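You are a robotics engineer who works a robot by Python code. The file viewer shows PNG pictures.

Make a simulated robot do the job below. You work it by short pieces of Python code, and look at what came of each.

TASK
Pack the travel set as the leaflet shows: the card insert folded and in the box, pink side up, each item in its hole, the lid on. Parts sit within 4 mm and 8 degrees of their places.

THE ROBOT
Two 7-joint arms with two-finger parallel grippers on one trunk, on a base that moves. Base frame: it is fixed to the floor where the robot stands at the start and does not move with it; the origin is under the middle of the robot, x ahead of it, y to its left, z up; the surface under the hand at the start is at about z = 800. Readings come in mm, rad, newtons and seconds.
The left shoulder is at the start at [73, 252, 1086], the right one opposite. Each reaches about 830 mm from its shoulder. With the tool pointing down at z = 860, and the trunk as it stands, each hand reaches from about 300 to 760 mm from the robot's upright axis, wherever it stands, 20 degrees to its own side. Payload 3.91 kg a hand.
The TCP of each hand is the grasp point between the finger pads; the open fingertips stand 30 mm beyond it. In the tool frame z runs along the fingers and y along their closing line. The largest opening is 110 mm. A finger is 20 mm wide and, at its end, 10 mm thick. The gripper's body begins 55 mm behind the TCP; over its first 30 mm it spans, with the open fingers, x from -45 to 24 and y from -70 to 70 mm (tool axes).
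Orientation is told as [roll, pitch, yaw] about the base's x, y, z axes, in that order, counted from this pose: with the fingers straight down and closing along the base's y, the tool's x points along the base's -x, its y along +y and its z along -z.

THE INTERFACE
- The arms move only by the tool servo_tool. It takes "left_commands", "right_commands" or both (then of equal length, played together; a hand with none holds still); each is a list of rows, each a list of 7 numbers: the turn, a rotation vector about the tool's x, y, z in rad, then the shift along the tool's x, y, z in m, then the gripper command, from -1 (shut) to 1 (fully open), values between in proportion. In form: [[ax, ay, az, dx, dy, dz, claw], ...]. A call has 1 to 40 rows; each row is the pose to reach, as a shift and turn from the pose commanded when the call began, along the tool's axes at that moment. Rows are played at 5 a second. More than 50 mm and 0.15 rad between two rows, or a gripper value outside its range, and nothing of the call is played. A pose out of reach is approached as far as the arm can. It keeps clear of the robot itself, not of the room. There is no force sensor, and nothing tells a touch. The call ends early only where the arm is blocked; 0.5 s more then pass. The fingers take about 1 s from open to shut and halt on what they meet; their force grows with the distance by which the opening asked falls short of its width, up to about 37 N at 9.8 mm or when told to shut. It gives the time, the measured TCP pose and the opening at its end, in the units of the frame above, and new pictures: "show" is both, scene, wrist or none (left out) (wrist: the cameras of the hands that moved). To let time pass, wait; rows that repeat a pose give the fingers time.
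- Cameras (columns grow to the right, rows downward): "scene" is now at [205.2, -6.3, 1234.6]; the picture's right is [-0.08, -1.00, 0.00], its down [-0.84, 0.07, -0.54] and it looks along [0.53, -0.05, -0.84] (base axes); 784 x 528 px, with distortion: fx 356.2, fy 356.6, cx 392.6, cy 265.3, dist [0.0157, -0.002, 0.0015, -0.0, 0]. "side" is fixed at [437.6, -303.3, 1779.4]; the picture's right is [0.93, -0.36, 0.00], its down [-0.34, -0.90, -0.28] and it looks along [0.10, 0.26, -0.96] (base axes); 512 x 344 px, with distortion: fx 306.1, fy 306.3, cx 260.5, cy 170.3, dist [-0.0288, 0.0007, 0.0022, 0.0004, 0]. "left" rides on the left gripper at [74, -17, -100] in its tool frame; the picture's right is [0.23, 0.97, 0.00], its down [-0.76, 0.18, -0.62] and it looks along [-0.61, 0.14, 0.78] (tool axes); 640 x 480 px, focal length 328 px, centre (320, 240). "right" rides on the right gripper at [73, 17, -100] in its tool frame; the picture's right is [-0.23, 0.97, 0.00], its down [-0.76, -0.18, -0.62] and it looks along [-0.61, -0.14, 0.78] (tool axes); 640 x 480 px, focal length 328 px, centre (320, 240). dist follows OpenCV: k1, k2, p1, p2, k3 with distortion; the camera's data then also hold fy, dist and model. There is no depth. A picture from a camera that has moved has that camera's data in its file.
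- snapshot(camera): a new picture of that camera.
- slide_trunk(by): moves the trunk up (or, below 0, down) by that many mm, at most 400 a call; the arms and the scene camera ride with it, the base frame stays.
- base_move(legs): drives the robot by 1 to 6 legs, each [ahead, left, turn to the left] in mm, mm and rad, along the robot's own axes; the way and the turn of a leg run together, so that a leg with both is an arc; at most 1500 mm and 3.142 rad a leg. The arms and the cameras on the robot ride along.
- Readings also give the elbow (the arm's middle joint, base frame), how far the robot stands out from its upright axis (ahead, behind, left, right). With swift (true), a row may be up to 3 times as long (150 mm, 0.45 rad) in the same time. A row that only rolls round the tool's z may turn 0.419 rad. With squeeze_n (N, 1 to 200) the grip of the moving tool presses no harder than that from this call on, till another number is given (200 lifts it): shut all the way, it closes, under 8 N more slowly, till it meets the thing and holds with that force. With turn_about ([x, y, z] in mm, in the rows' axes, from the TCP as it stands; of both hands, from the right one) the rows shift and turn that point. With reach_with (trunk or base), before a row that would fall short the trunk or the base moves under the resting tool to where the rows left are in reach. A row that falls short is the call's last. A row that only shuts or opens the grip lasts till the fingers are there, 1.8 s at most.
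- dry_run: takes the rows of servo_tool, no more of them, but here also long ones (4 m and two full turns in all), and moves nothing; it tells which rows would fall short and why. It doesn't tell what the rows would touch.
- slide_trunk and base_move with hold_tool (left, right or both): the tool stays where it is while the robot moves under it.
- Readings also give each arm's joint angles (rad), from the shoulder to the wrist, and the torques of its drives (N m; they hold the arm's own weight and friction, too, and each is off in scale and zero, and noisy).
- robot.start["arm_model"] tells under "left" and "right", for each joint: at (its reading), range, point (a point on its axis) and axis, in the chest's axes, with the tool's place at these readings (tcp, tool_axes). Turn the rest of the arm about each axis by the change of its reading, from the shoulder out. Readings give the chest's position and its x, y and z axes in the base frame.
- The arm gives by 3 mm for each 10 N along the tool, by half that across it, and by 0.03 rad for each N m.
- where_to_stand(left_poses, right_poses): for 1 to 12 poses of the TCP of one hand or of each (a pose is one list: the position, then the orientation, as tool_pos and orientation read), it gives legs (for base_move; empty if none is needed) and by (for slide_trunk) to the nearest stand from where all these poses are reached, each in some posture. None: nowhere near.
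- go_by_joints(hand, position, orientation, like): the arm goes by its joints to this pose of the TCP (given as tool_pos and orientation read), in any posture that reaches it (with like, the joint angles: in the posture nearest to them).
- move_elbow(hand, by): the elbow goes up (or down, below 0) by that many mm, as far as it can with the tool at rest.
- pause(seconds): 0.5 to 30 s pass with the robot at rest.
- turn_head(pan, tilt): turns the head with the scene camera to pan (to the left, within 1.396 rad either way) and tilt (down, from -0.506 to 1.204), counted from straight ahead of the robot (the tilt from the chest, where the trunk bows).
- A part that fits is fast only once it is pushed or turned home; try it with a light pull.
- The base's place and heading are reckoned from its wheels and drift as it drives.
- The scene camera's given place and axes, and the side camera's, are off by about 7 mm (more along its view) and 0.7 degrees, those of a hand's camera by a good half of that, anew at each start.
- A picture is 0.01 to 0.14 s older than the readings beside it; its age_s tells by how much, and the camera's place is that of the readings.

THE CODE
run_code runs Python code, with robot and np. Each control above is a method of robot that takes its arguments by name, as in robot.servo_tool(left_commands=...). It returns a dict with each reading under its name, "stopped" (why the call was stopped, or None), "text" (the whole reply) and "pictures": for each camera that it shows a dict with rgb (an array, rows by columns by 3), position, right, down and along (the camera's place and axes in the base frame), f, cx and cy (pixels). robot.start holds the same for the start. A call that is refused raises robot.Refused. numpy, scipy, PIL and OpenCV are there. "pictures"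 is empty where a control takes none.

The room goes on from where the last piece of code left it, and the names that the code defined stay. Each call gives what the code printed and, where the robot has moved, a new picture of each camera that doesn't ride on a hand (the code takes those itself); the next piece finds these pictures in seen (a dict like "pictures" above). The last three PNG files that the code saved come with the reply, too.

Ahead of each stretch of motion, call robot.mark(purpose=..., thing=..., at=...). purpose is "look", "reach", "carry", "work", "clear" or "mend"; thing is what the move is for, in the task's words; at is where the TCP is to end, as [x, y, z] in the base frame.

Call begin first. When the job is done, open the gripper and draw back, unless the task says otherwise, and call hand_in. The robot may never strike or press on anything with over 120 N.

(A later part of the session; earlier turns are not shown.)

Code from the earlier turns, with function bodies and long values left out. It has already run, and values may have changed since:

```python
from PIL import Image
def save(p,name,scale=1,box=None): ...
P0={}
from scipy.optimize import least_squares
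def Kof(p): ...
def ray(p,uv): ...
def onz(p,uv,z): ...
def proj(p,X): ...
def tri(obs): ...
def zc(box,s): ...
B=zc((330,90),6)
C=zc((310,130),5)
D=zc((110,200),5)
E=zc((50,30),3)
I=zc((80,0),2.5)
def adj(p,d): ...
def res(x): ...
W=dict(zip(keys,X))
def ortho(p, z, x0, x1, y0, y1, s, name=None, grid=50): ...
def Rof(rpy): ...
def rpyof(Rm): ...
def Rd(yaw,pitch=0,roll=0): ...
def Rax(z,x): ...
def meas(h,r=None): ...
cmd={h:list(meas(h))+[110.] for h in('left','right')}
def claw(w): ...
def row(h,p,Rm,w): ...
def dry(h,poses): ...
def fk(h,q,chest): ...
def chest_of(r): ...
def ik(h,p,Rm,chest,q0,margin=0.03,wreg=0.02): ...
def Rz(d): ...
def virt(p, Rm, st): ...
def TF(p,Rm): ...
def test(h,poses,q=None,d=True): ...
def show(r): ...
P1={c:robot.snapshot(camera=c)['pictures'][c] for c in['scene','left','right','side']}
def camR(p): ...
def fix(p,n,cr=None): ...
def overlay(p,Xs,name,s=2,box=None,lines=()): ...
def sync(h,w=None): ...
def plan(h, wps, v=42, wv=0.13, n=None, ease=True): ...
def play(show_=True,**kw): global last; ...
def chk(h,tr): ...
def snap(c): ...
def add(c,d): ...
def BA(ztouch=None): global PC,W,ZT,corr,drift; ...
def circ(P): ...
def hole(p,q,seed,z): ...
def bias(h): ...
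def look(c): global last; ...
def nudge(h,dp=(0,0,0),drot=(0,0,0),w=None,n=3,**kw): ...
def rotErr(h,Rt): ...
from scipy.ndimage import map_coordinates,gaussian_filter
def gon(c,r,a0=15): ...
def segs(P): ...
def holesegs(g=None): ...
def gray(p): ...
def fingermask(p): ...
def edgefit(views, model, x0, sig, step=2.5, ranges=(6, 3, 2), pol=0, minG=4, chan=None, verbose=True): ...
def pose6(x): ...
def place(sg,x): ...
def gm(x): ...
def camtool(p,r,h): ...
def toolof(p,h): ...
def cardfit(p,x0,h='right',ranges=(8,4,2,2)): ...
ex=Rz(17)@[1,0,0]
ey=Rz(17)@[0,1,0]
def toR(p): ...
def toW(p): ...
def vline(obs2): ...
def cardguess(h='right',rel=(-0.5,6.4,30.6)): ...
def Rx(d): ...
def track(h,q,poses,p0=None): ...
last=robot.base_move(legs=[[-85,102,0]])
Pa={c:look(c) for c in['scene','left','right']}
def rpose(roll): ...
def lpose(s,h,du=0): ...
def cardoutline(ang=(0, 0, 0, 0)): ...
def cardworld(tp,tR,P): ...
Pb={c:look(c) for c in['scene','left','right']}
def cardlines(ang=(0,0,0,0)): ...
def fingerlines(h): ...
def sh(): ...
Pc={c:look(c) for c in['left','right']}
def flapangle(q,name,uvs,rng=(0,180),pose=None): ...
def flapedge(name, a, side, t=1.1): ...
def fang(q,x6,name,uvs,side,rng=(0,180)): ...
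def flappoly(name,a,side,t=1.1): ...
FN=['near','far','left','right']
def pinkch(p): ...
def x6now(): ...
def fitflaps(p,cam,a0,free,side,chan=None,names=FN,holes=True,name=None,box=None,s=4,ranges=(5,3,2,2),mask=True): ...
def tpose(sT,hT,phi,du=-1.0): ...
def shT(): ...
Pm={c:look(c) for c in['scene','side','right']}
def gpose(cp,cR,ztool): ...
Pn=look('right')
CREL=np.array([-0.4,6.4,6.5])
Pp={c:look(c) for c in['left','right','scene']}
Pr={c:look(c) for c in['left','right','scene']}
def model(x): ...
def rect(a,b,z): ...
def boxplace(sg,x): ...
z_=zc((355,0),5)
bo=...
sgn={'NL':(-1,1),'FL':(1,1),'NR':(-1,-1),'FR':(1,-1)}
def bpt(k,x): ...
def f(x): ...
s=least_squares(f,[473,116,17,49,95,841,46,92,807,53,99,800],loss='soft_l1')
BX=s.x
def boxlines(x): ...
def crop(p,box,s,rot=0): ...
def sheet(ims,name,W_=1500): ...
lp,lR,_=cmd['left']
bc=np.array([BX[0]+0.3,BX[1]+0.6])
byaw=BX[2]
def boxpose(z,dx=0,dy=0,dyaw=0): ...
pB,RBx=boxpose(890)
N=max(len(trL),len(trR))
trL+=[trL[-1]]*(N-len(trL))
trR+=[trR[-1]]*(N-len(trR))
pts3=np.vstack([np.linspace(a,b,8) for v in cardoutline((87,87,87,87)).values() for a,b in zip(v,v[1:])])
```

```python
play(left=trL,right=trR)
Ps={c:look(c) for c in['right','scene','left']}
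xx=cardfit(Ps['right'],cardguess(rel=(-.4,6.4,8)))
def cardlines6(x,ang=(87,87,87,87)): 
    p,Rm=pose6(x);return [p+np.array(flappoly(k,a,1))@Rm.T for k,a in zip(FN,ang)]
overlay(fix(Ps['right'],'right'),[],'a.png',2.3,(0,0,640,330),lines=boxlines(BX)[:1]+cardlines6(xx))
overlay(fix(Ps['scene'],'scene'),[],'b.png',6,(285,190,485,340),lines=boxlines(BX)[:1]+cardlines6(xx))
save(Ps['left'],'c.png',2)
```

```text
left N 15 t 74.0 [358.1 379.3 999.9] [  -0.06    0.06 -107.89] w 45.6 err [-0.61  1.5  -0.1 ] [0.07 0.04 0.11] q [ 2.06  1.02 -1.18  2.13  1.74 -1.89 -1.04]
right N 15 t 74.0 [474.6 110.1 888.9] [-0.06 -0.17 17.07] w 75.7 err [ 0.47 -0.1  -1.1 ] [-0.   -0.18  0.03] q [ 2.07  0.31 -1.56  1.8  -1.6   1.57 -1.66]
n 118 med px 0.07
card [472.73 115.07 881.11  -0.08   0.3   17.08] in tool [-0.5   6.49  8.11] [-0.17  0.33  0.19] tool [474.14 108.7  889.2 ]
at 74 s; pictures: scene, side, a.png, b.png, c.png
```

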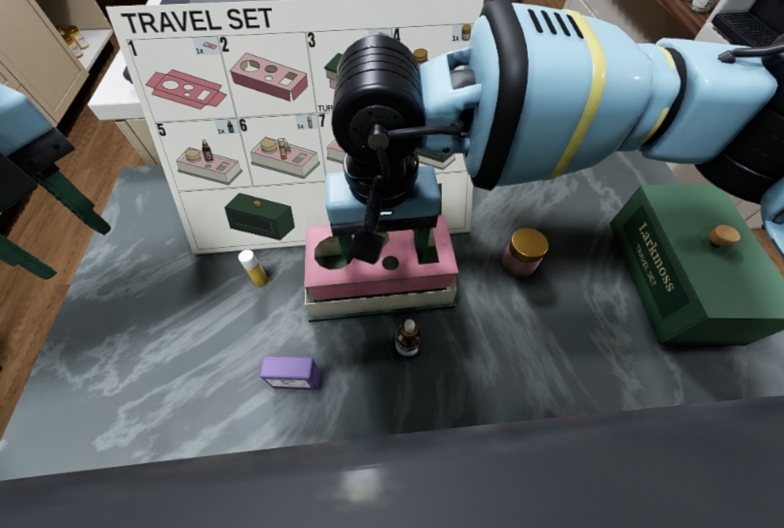

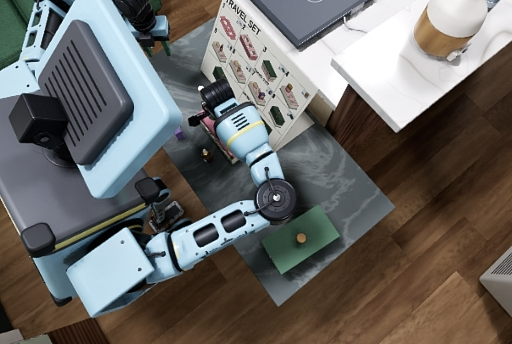

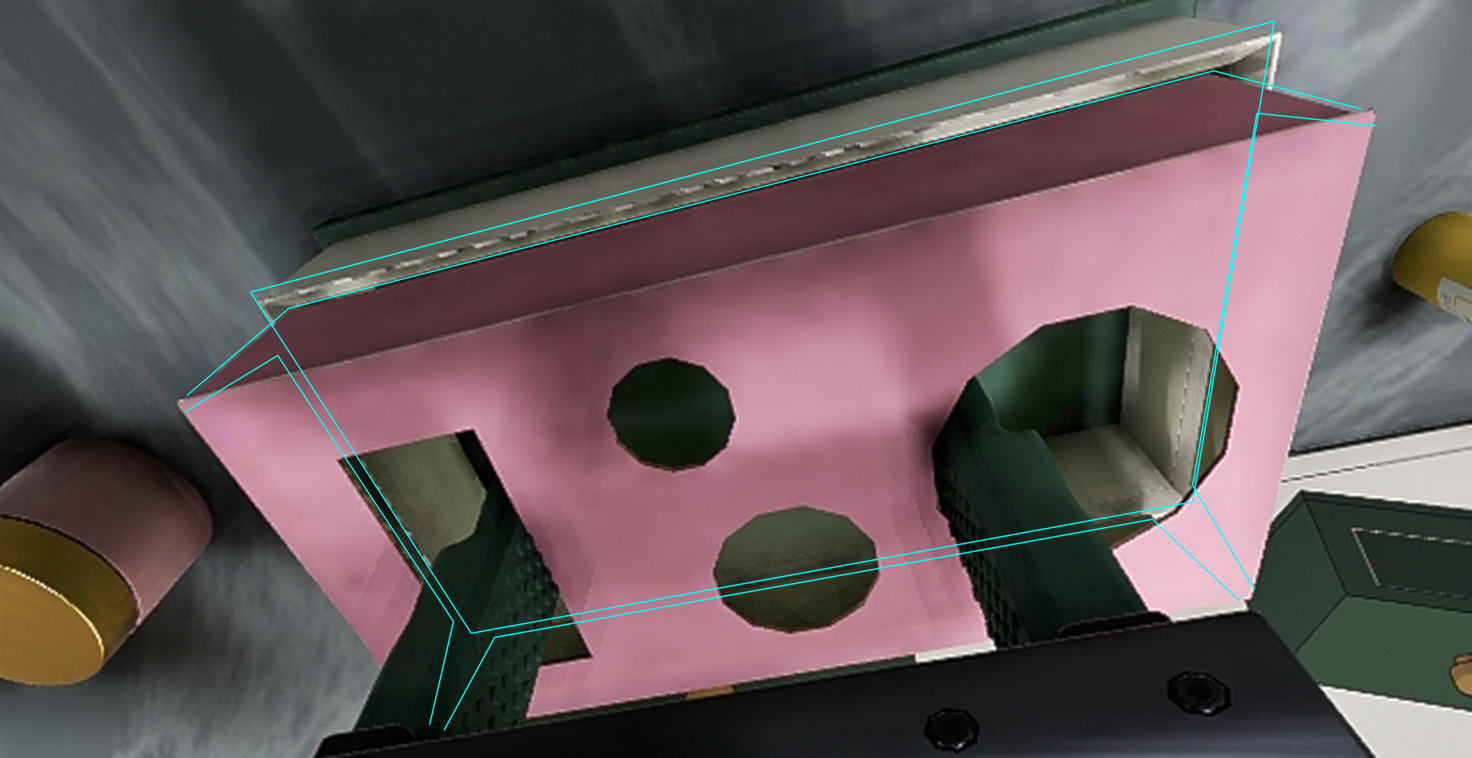

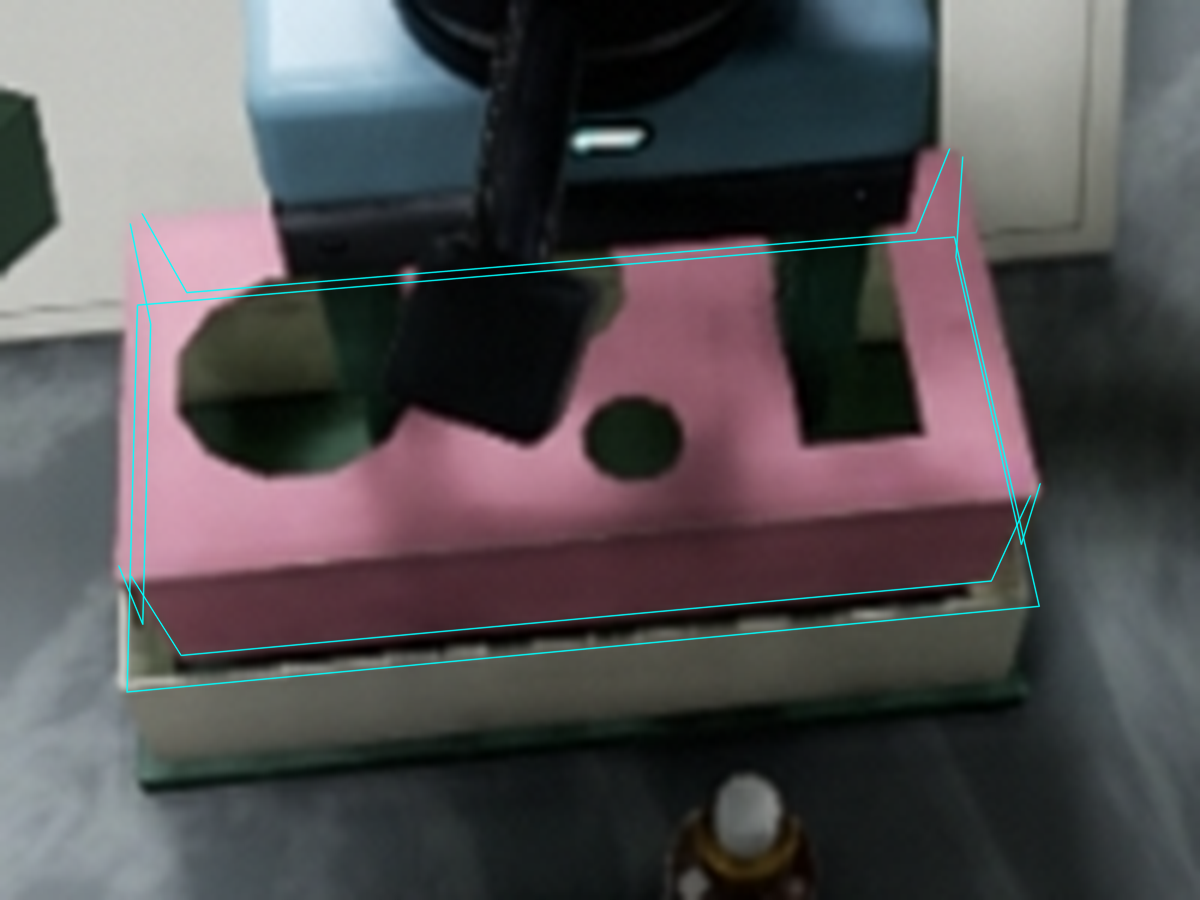

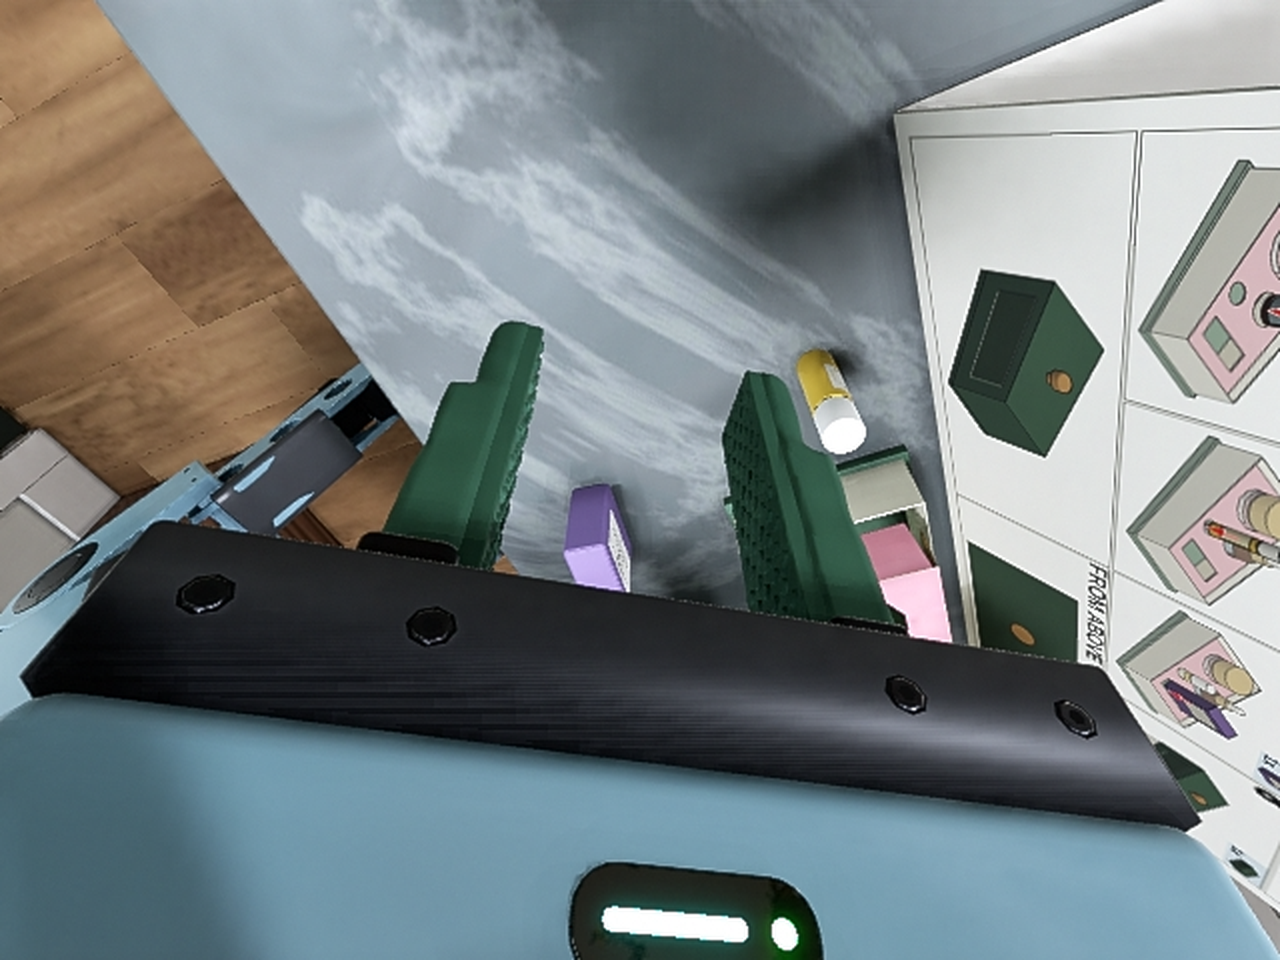

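```python
q=fix(Ps['right'],'right');o_=zc((0,0),2.3)
save(Ps['right'],'a.png',10,(500,0,600,70));save(Ps['right'],'b.png',10,(70,85,170,185))
for z in(840,841,842,843):
    a=onz(q,o_(1281,33),z);b=onz(q,o_(258,303),z);d=a-b;yw=np.degrees(np.arctan2(d[1],d[0]))-90
    c=(a+b)/2+Rz(yw)@[49.6,0,0];print(z,round(np.linalg.norm(d),1),round(yw,2),c,'box-card',Rz(17).T@(c-xx[:3]),round(yw-xx[5],2))
```

```text
840 195.7 17.3 [474.63 117.36 840.  ] box-card [  2.49   1.63 -41.11] 0.22
841 194.5 17.3 [474.41 117.36 841.  ] box-card [  2.27   1.7  -40.11] 0.22
842 193.2 17.3 [474.18 117.37 842.  ] box-card [  2.06   1.77 -39.11] 0.22
843 191.9 17.3 [473.96 117.37 843.  ] box-card [  1.85   1.85 -38.11] 0.22
at 74 s; pictures: a.png, b.png
```

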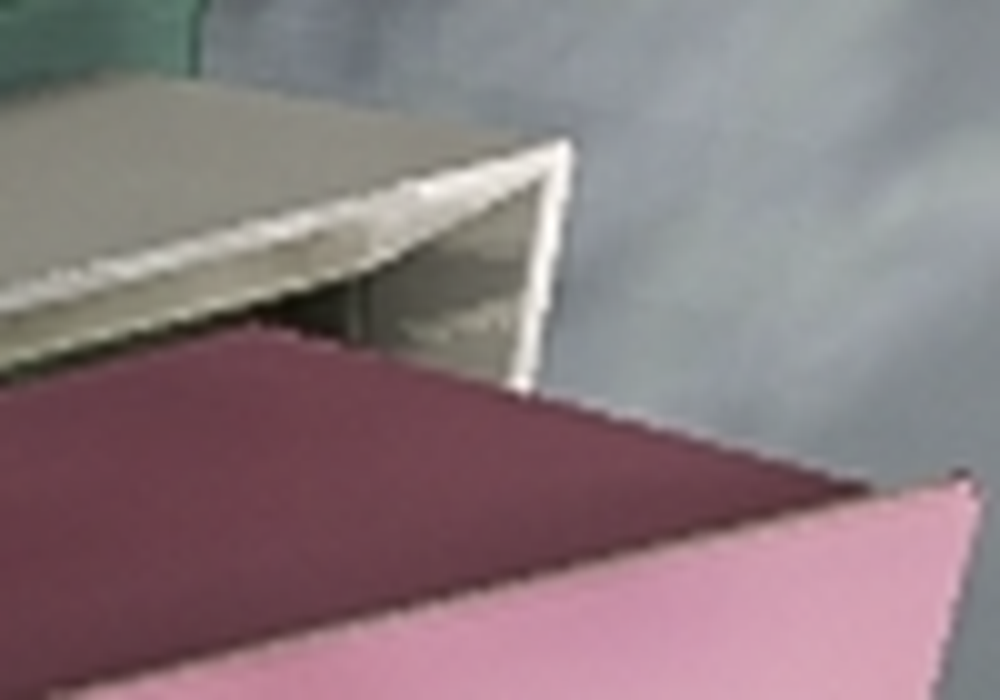

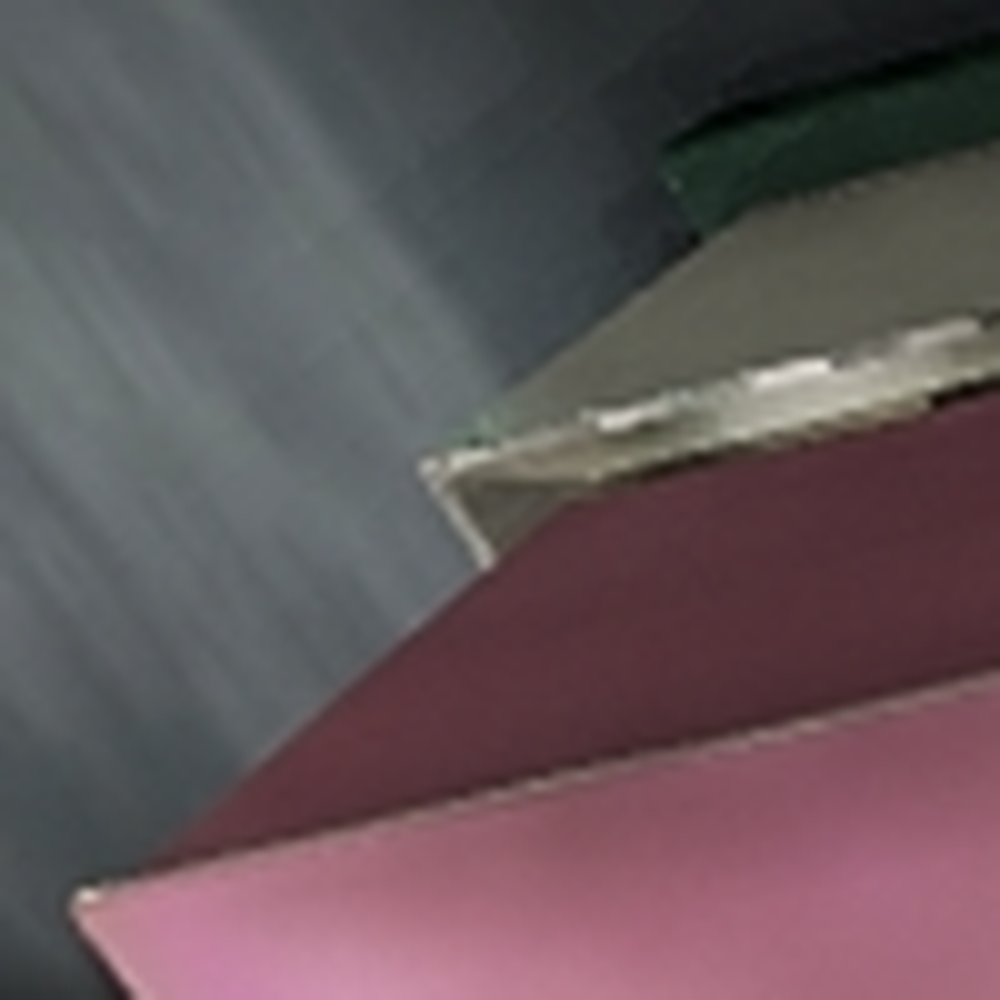

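```python
p,Rm,w=cmd['right'];dl=2.0*ex+1.8*ey;Rm2=Rz(.2)@Rm
play(right=[(p+dl*.8-[0,0,1],Rm2,w),(p+dl-[0,0,3],Rm2,w),(p+dl-[0,0,7],Rm2,w),(p+dl-[0,0,11],Rm2,w),(p+dl-[0,0,14],Rm2,w)]);print(last['right_joint torques'])
Pt={c:look(c) for c in['right','scene']}
xx=cardfit(Pt['right'],cardguess(rel=(-.4,6.4,8)))
save(Pt['right'],'a.png',2.3,(0,0,640,330));save(Pt['scene'],'b.png',6,(285,190,485,340))
```

```text
right N 5 t 75.4 [475.4 111.7 875. ] [-0.06 -0.17 17.07] w 75.7 err [-0.12 -0.81 -1.  ] [-0.   -0.18 -0.17] q [ 2.05  0.3  -1.58  1.78 -1.63  1.56 -1.66]
[18.05, 0.16, 9.45, 0.38, -0.07, 0.12, -0.05]
n 108 med px 0.06
card [472.03 119.2  866.65  -0.11   0.21  17.1 ] in tool [-0.5   6.5   8.13] [-0.19  0.28  0.19] tool [473.43 112.83 874.76]
at 75 s; pictures: scene, side, a.png, b.png
```

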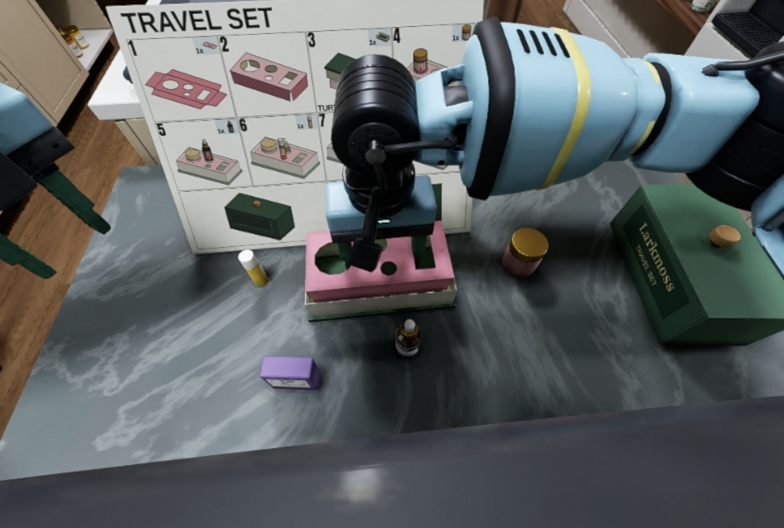

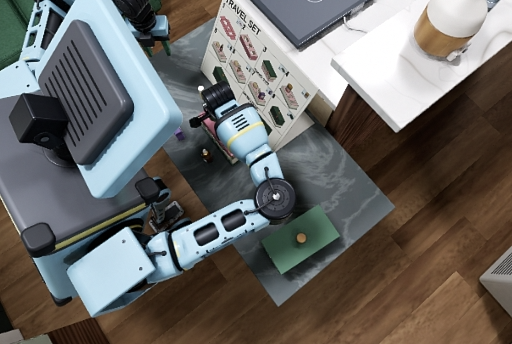

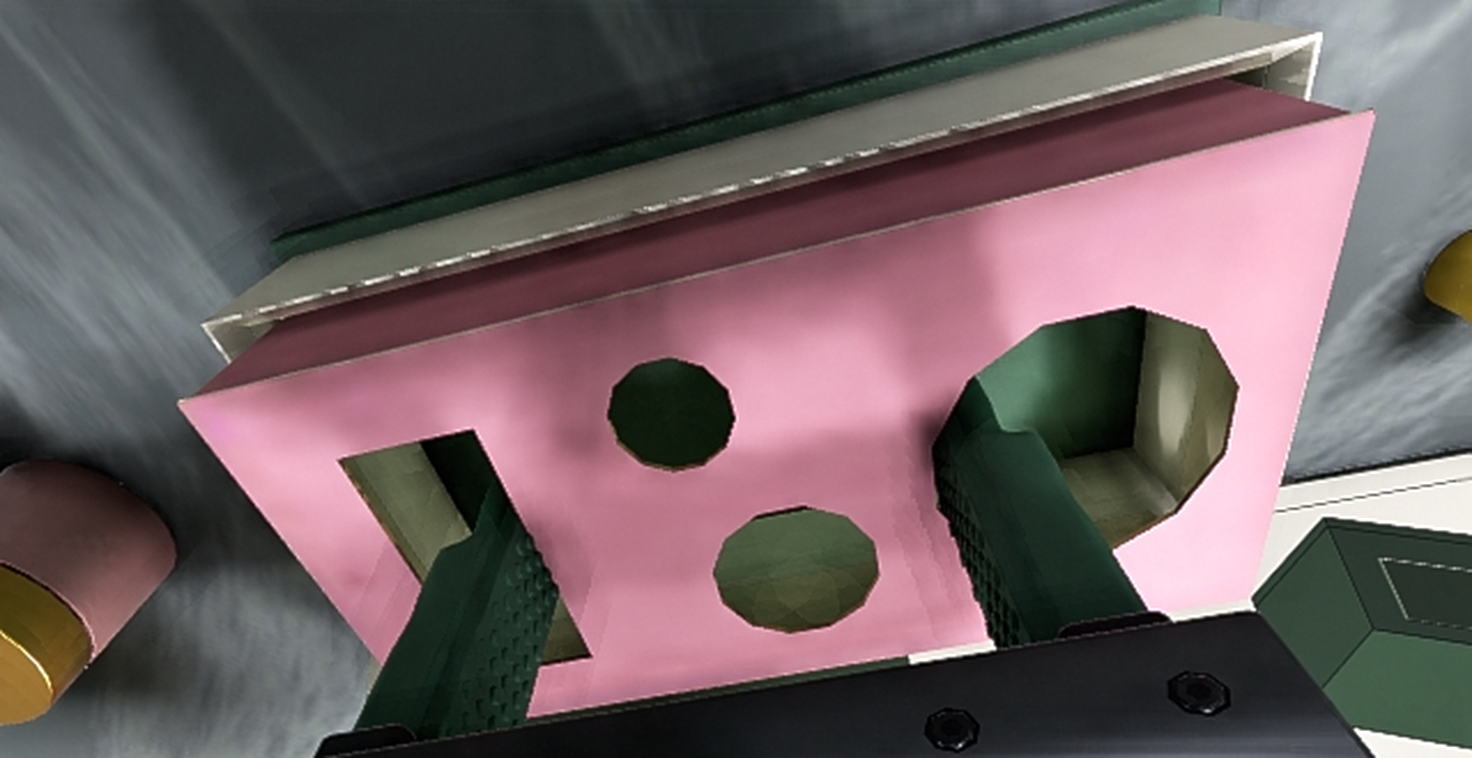

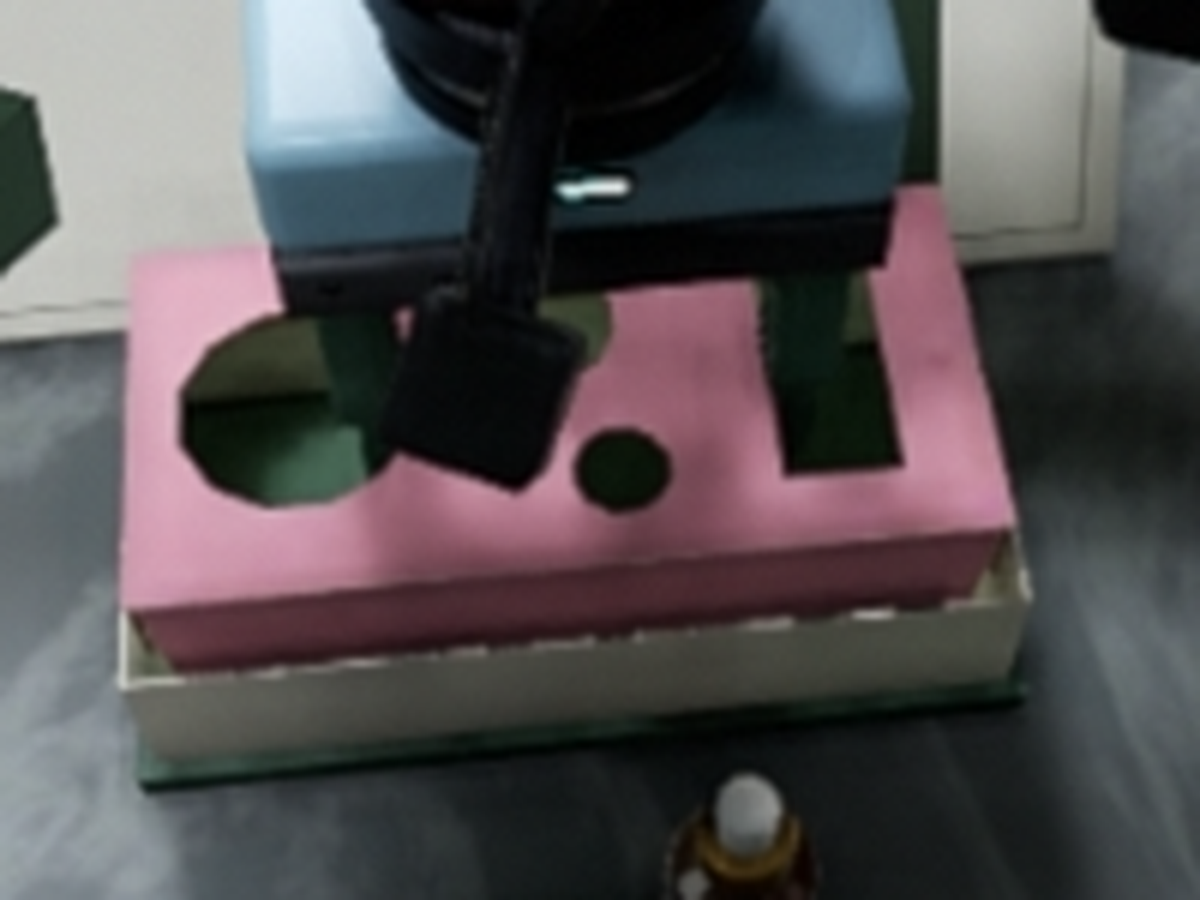

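```python
q=fix(Pt['right'],'right')
a=onz(q,o_(1321,33),842);b=onz(q,o_(202,325),842);d=a-b;yw=np.degrees(np.arctan2(d[1],d[0]))-90
c=(a+b)/2+Rz(yw)@[49.6,0,0];off=Rz(17).T@(c-xx[:3]);print(np.linalg.norm(d),off,yw-xx[5])
p,Rm,w=cmd['right'];dl=np.clip(off[0],-1.5,1.5)*ex*.7+np.clip(off[1],-1.5,1.5)*ey*.7
robot.mark(purpose='work',thing='card insert',at=list(np.r_[p[:2],842]))
play(right=plan('right',[(np.r_[(p+dl)[:2],842.0],None,None)],v=7));print(last['right_joint torques'])
Pu={c:look(c) for c in['right','scene']}
xx=cardfit(Pu['right'],cardguess(rel=(-.4,6.4,8)))
save(Pu['right'],'a.png',2.3,(0,0,640,330));save(Pu['scene'],'b.png',6,(285,190,485,340))
```

```text
193.3804664085545 [  0.31  -0.75 -24.65] 0.16730242314147858
right N 7 t 77.0 [473.9 112.2 846.4] [ 0.11 -0.17 17.13] w 75.7 err [-1.98  0.13  4.4 ] [ 0.16 -0.13 -0.11] q [ 2.    0.3  -1.61  1.77 -1.68  1.52 -1.67]
[14.45, 0.37, 6.77, 0.95, -0.23, -0.32, -0.02]
n 73 med px 0.06
card [473.24 118.57 837.6    0.     0.28  17.16] in tool [-0.53  6.51  8.16] [-0.19  0.27  0.18] tool [474.64 112.16 845.74]
at 77 s; pictures: scene, side, a.png, b.png
```

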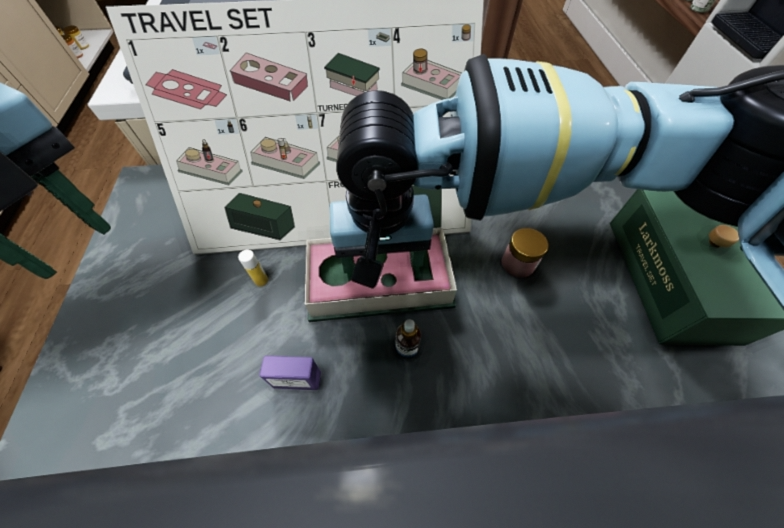

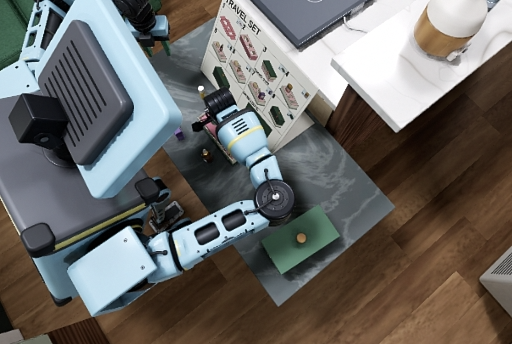

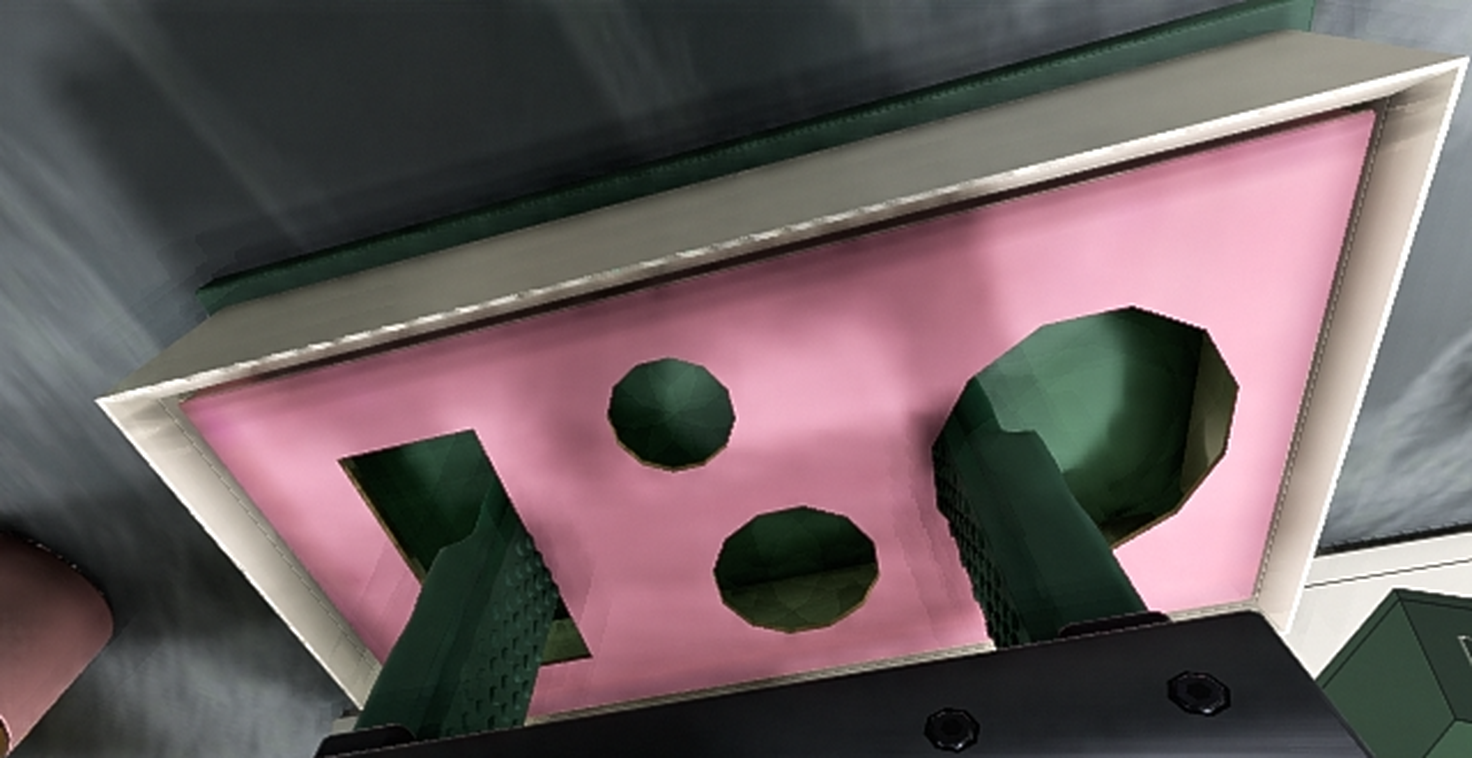

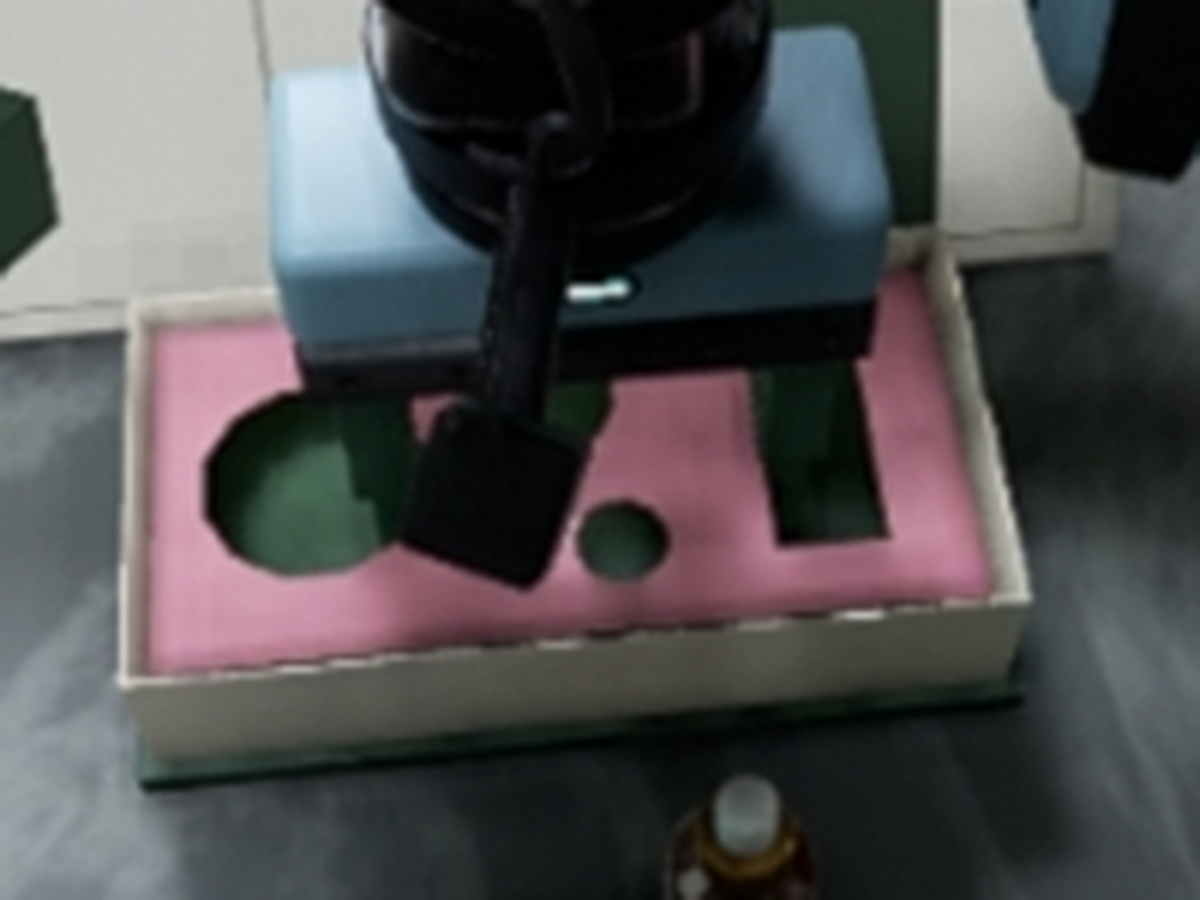

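```python
import inspect
def edgefit2(views,model,x0,sig,step=2.5,ranges=(4,3,2),minG=4,chan=None):
    # model(x,q) -> segments for that view
    x=np.array(x0,float);x0=x.copy();sig=np.array(sig,float)
    Gs=[[gaussian_filter(q['rgb'][...,c].astype(float),.5) for c in range(3)] for q,_ in views]
    for rg in ranges:
        dat=[]
        for vi,(q,mask) in enumerate(views):
            h,w=Gs[vi][0].shape
            for si,s in enumerate(model(x,q)):
                a,b=s[:2];n=max(1,int(np.linalg.norm(b-a)/step));ts=(np.arange(n)+.5)/n
                U=proj(q,a+ts[:,None]*(b-a));d=np.diff(proj(q,[a,b]),axis=0)[0];d/=np.linalg.norm(d)+1e-9;nn=np.array([-d[1],d[0]])
                for t,u in zip(ts,U):
                    if not(rg+2<u[0]<w-rg-3 and rg+2<u[1]<h-rg-3): continue
                    if mask is not None and mask[int(u[1]),int(u[0])]: continue
                    o=np.arange(-rg-1,rg+1.01,.25);pp=u+o[:,None]*nn
                    pr=np.array([np.mean([map_coordinates(G,(pp+k*d)[:,::-1].T,order=1) for k in(-1,0,1)],0) for G in Gs[vi]])
                    g=np.sqrt(((pr[:,4:]-pr[:,:-4])**2).mean(0));i=g.argmax()
                    if g[i]<minG or i==0 or i==len(g)-1: continue
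                    lo,hi=max(0,i-3),min(len(g),i+4);ww=np.clip(g[lo:hi]-.6*g[i],0,None);oo=(ww*o[2:-2][lo:hi]).sum()/ww.sum()
                    dat.append((vi,si,t,u+oo*nn,nn))
        vi_,si_,t_,U_,N_=[np.array([d[k] for d in dat]) for k in range(5)]
        def f(x):
            r=np.zeros(len(dat))
            for vi,(q,_) in enumerate(views):
                m=vi_==vi
                if m.any():
                    sg=model(x,q);A_=np.array([s[0] for s in sg]);B_=np.array([s[1] for s in sg])
                    r[m]=((proj(q,A_[si_[m]]+t_[m,None]*(B_-A_)[si_[m]])-U_[m])*N_[m]).sum(1)
            return np.r_[r/.4,(x-x0)/sig]
        s=least_squares(f,x,loss='cauchy',x_scale=np.minimum(sig,1));x=s.x
    print('n',len(dat),'med px',round(float(np.median(np.abs(s.fun[:len(dat)]))*.4),2));return x
def arc(c,r,z,a0,a1,n=16): return segs([(c[0]+r*np.cos(a),c[1]+r*np.sin(a),z) for a in np.linspace(a0,a1,n+1)])
def cyl(q,c,r,z0,z1,top=True,bottom=True):
    d=q['position'][:2]-np.array(c);a=np.arctan2(d[1],d[0]);h=np.arccos(min(1,r/np.linalg.norm(d)));sg=[]
    for s in(-1,1):
        e=np.array(c)+r*np.array([np.cos(a+s*h),np.sin(a+s*h)]);sg.append((np.r_[e,z0+1],np.r_[e,z1-1]))
    if top: sg+=arc(c,r,z1,a+h,a+2*np.pi-h,14)
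    if bottom: sg+=arc(c,r,z0,a-h,a+h,10)
    return sg
def tile(q,model,x,size=330):
    sg=model(x,q);U=proj(q,np.array([s[0] for s in sg]));c=(U.min(0)+U.max(0))/2;r=max(np.ptp(U,axis=0))/2+10
    box=tuple(int(v) for v in np.r_[c-r,c+r]);s=size/(box[2]-box[0]);overlay(q,[],'_t.png',s,box,lines=[np.array(g[:2]) for g in sg]);im=Image.open('_t.png').copy()
    import os;os.remove('_t.png');return im
def jarm(x,q): return cyl(q,x[:2],x[2],799.5,x[4]-14,top=False)+cyl(q,x[:2],x[3],x[4]-13,x[4],bottom=False)
ims=[]
for q in[PC['R1'],PC['R']]:
    x=edgefit2([(q,None)],jarm,[539,-79,23,23,852.6],[3,3,2,2,2]);print(x);ims.append(tile(q,jarm,x))
for p,c in[(Ps['right'],'right'),(Pa['scene'],'scene'),(Pc['left'],'left')]:
    q=fix(p,c);x=edgefit2([(q,None)],jarm,[540,-77,23,23,852.6],[3,3,2,2,2],ranges=(8,4,3,2));print(x,toR(np.r_[x[:2],0]));ims.append(tile(q,jarm,x))
sheet(ims,'a.png',1000)
def azim(q,uv,c,r):
    o,v=ray(q,uv);o2=o[:2]-c;v2=v[:2];A_=v2@v2;B_=o2@v2;t=(-B_-np.sqrt(max(0,B_*B_-A_*(o2@o2-r*r))))/A_;X_=o+t*v
    return round((np.degrees(np.arctan2(X_[1]-c[1],X_[0]-c[0]))-17)%360,1),round(X_[2],1)
print(azim(PC['R'],C(421,194),W['jartop'][:2],23),azim(PC['R'],C(437,237),W['jartop'][:2],23),azim(PC['S'],B(612,825),W['jartop'][:2],23))
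```

```text
n 79 med px 0.14
[540.14 -79.83  24.03  23.96 852.07]
n 79 med px 0.23
[538.89 -79.48  23.82  22.91 855.01]
n 51 med px 0.12
[541.16 -77.18  24.    24.07 852.95] [ 461.46 -218.44    0.  ]
n 87 med px 0.34
[537.43 -76.    23.84  22.15 858.29] [ 458.24 -216.22    0.  ]
n 85 med px 0.18
[542.62 -80.51  24.1   23.69 853.58] [ 461.88 -222.05    0.  ]
(np.float64(214.4), np.float64(808.6)) (np.float64(214.9), np.float64(830.8)) (np.float64(217.8), np.float64(818.5))
at 77 s; pictures: a.png
```

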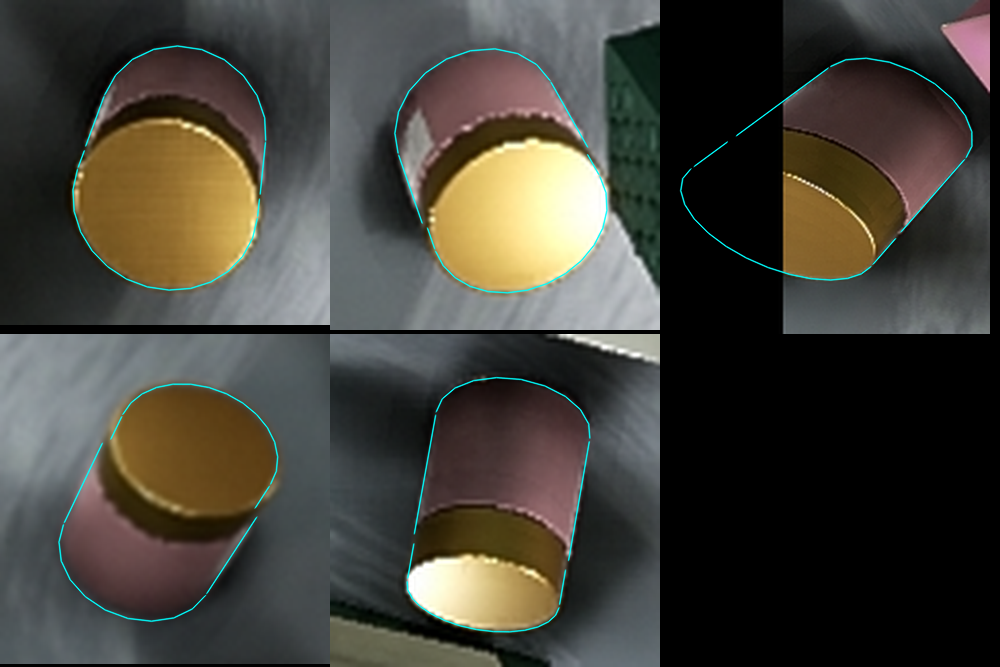

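```python
p,Rm,w=cmd['right'];pm=meas('right')[0]
robot.mark(purpose='clear',thing='card insert',at=list(pm+[0,0,45]))
p1=np.r_[pm[:2]+[0.5,0],846.5]
play(right=[(p1,Rm,70),(p1,Rm,80),(p1,Rm,86),(p1+[0,0,4],Rm,86),(p1+[0,0,16],Rm,86),(p1+[0,0,34],Rm,86),(p1+[0,0,48],Rm,86)])
Pv=look('right');xcard=cardfit(Pv,xx);save(Pv,'b.png',2)
jar=np.array([541.2,-77.4])
robot.mark(purpose='reach',thing='jar',at=[jar[0],jar[1],868])
tr=plan('right',[(np.r_[(p1[:2]+jar)/2,915],Rd(17+22),74),(np.r_[jar,897],Rd(17+40),66)],v=42,wv=.14)
chk('right',tr);play(right=tr)
Pw=look('right');q=fix(Pw,'right')
xj=edgefit2([(q,fingermask(Pw))],jarm,[jar[0],jar[1],24,24,853],[3,3,1,1,2],ranges=(8,4,3,2));print(xj,toolof(Pw,'right')[0])
overlay(q,[],'a.png',2,lines=[np.array(g[:2]) for g in jarm(xj,q)])
```

```text
right N 7 t 79.1 [474.4 112.  894.8] [ 0.11 -0.06 17.3 ] w 86.2 err [ 0.  -0.2  0.3] [ 0.13 -0.02  0.06] q [ 2.07  0.3  -1.55  1.8  -1.6   1.59 -1.66]
n 54 med px 0.11
card [473.23 118.14 838.05  -0.03   0.5   17.11] in tool [-2.57  6.86 57.09] [-0.2   0.4  -0.19] tool [472.96 110.7  895.12]
every row is in reach
right N 8 t 81.1 [540.1 -78.6 895.6] [-0.06 -0.11 57.18] w 65.9 err [-1.1 -1.2 -1.4] [ 0.07 -0.11  0.18] q [ 2.07  0.87 -1.54  2.02 -1.59  1.58 -2.7 ]
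n 75 med px 0.19
[541.72 -76.68  24.25  23.13 853.95] [540.52 -78.45 896.2 ]
at 81 s; pictures: scene, side, b.png, a.png
```

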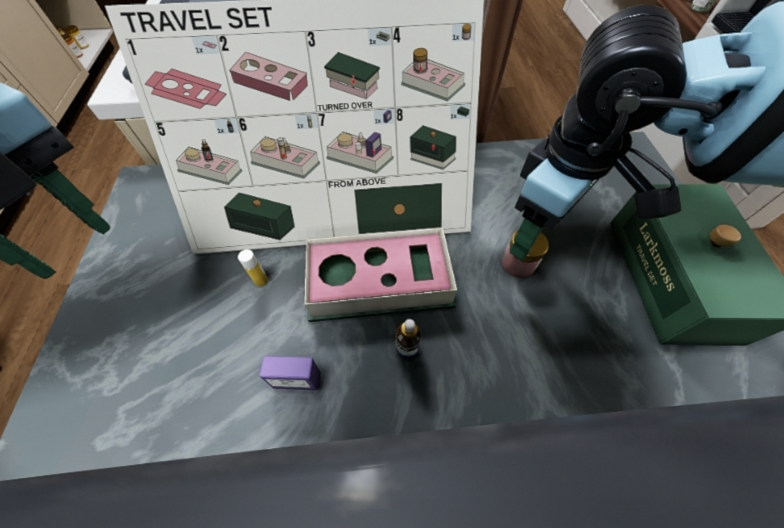

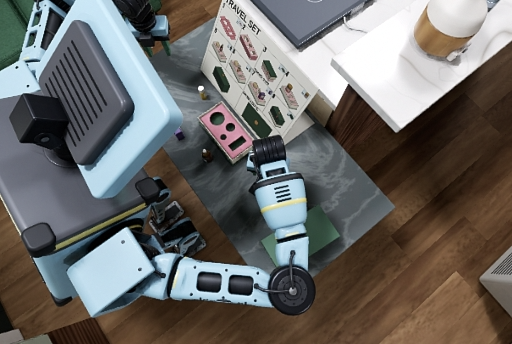

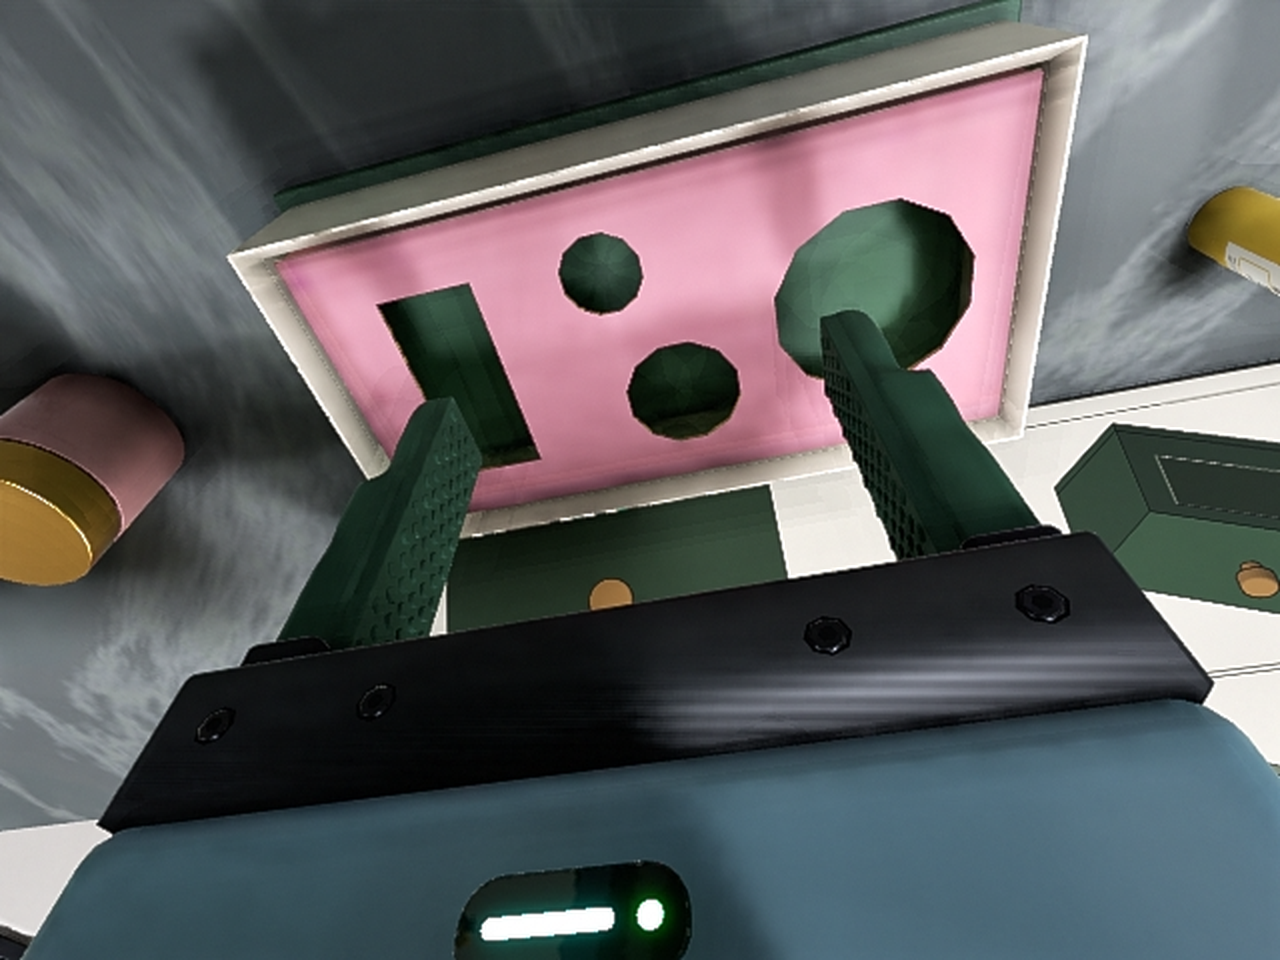

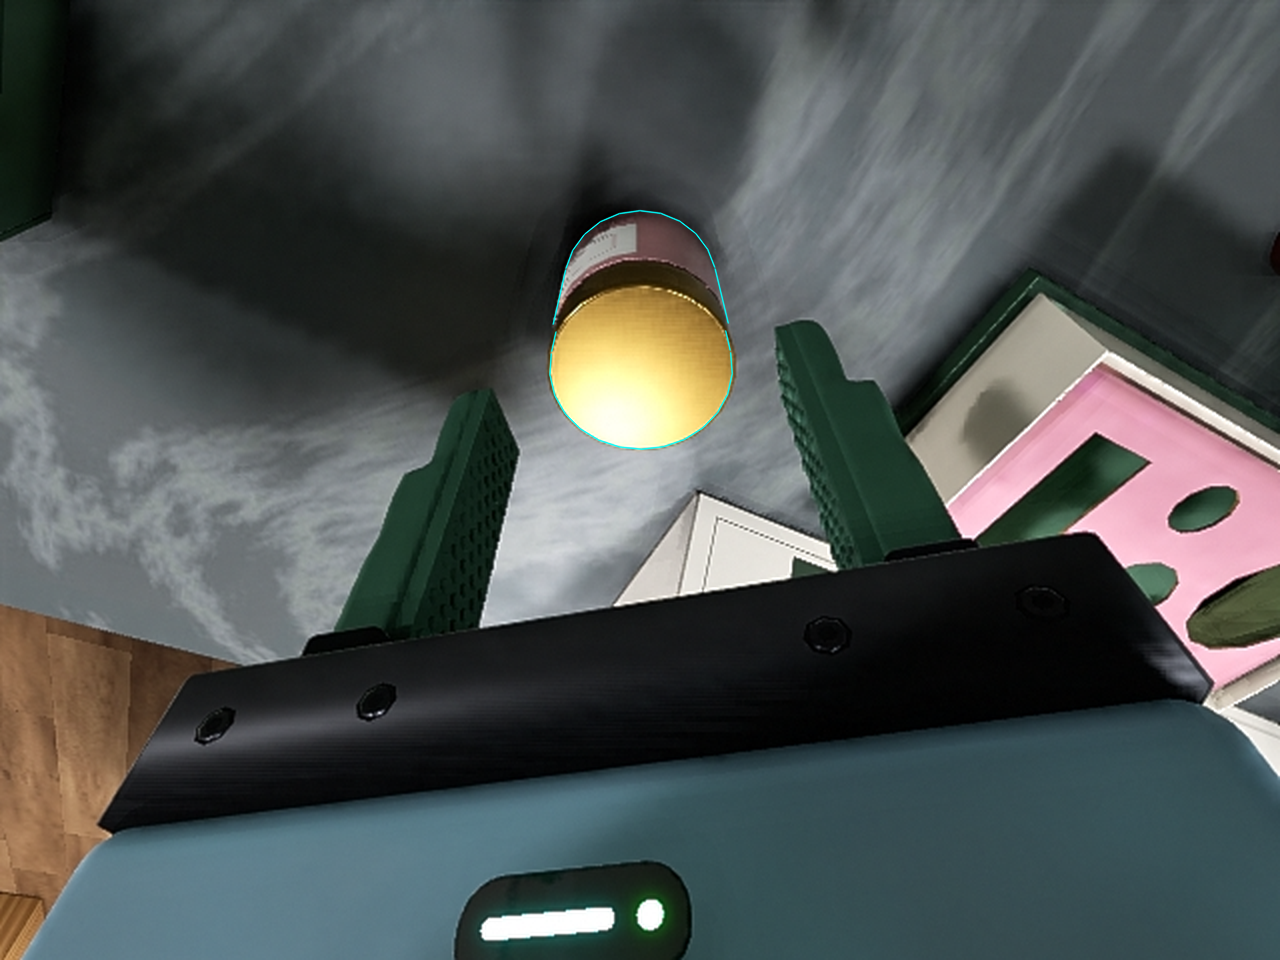

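```python
print('label edge',azim(q,(636/2-.25,238/2-.25),xj[:2],24.2))
p,Rm,w=cmd['right'];d=xj[:2]-toolof(Pw,'right')[0][:2]
pg=np.r_[p[:2]+d,869]
tr=plan('right',[(np.r_[pg[:2],885],None,62),(pg,None,58)],v=12)
play(right=tr+[(pg,Rm,47),(pg,Rm,35)],squeeze_n=20)
Px=look('right');q=fix(Px,'right')
xj2=edgefit2([(q,fingermask(Px))],jarm,xj,[3,3,1,1,2],ranges=(6,4,3,2));tp,tR=toolof(Px,'right');print(xj2,tR.T@(np.r_[xj2[:2],799.5]-tp))
overlay(q,[],'a.png',4,(200,60,460,300),lines=[np.array(g[:2]) for g in jarm(xj2,q)])
```

```text
label edge (np.float64(209.6), np.float64(823.4))
right N 7 t 83.6 [541.8 -76.7 867.9] [ 0.   -0.11 57.01] w 47.1 err [-0.6  -1.07 -1.1 ] [ 0.1  -0.06  0.01] q [ 2.02  0.86 -1.56  2.01 -1.64  1.54 -2.7 ]
n 71 med px 0.15
[540.15 -77.87  24.01  23.19 853.5 ] [ 0.98 -0.48 68.54]
at 84 s; pictures: scene, side, a.png
```

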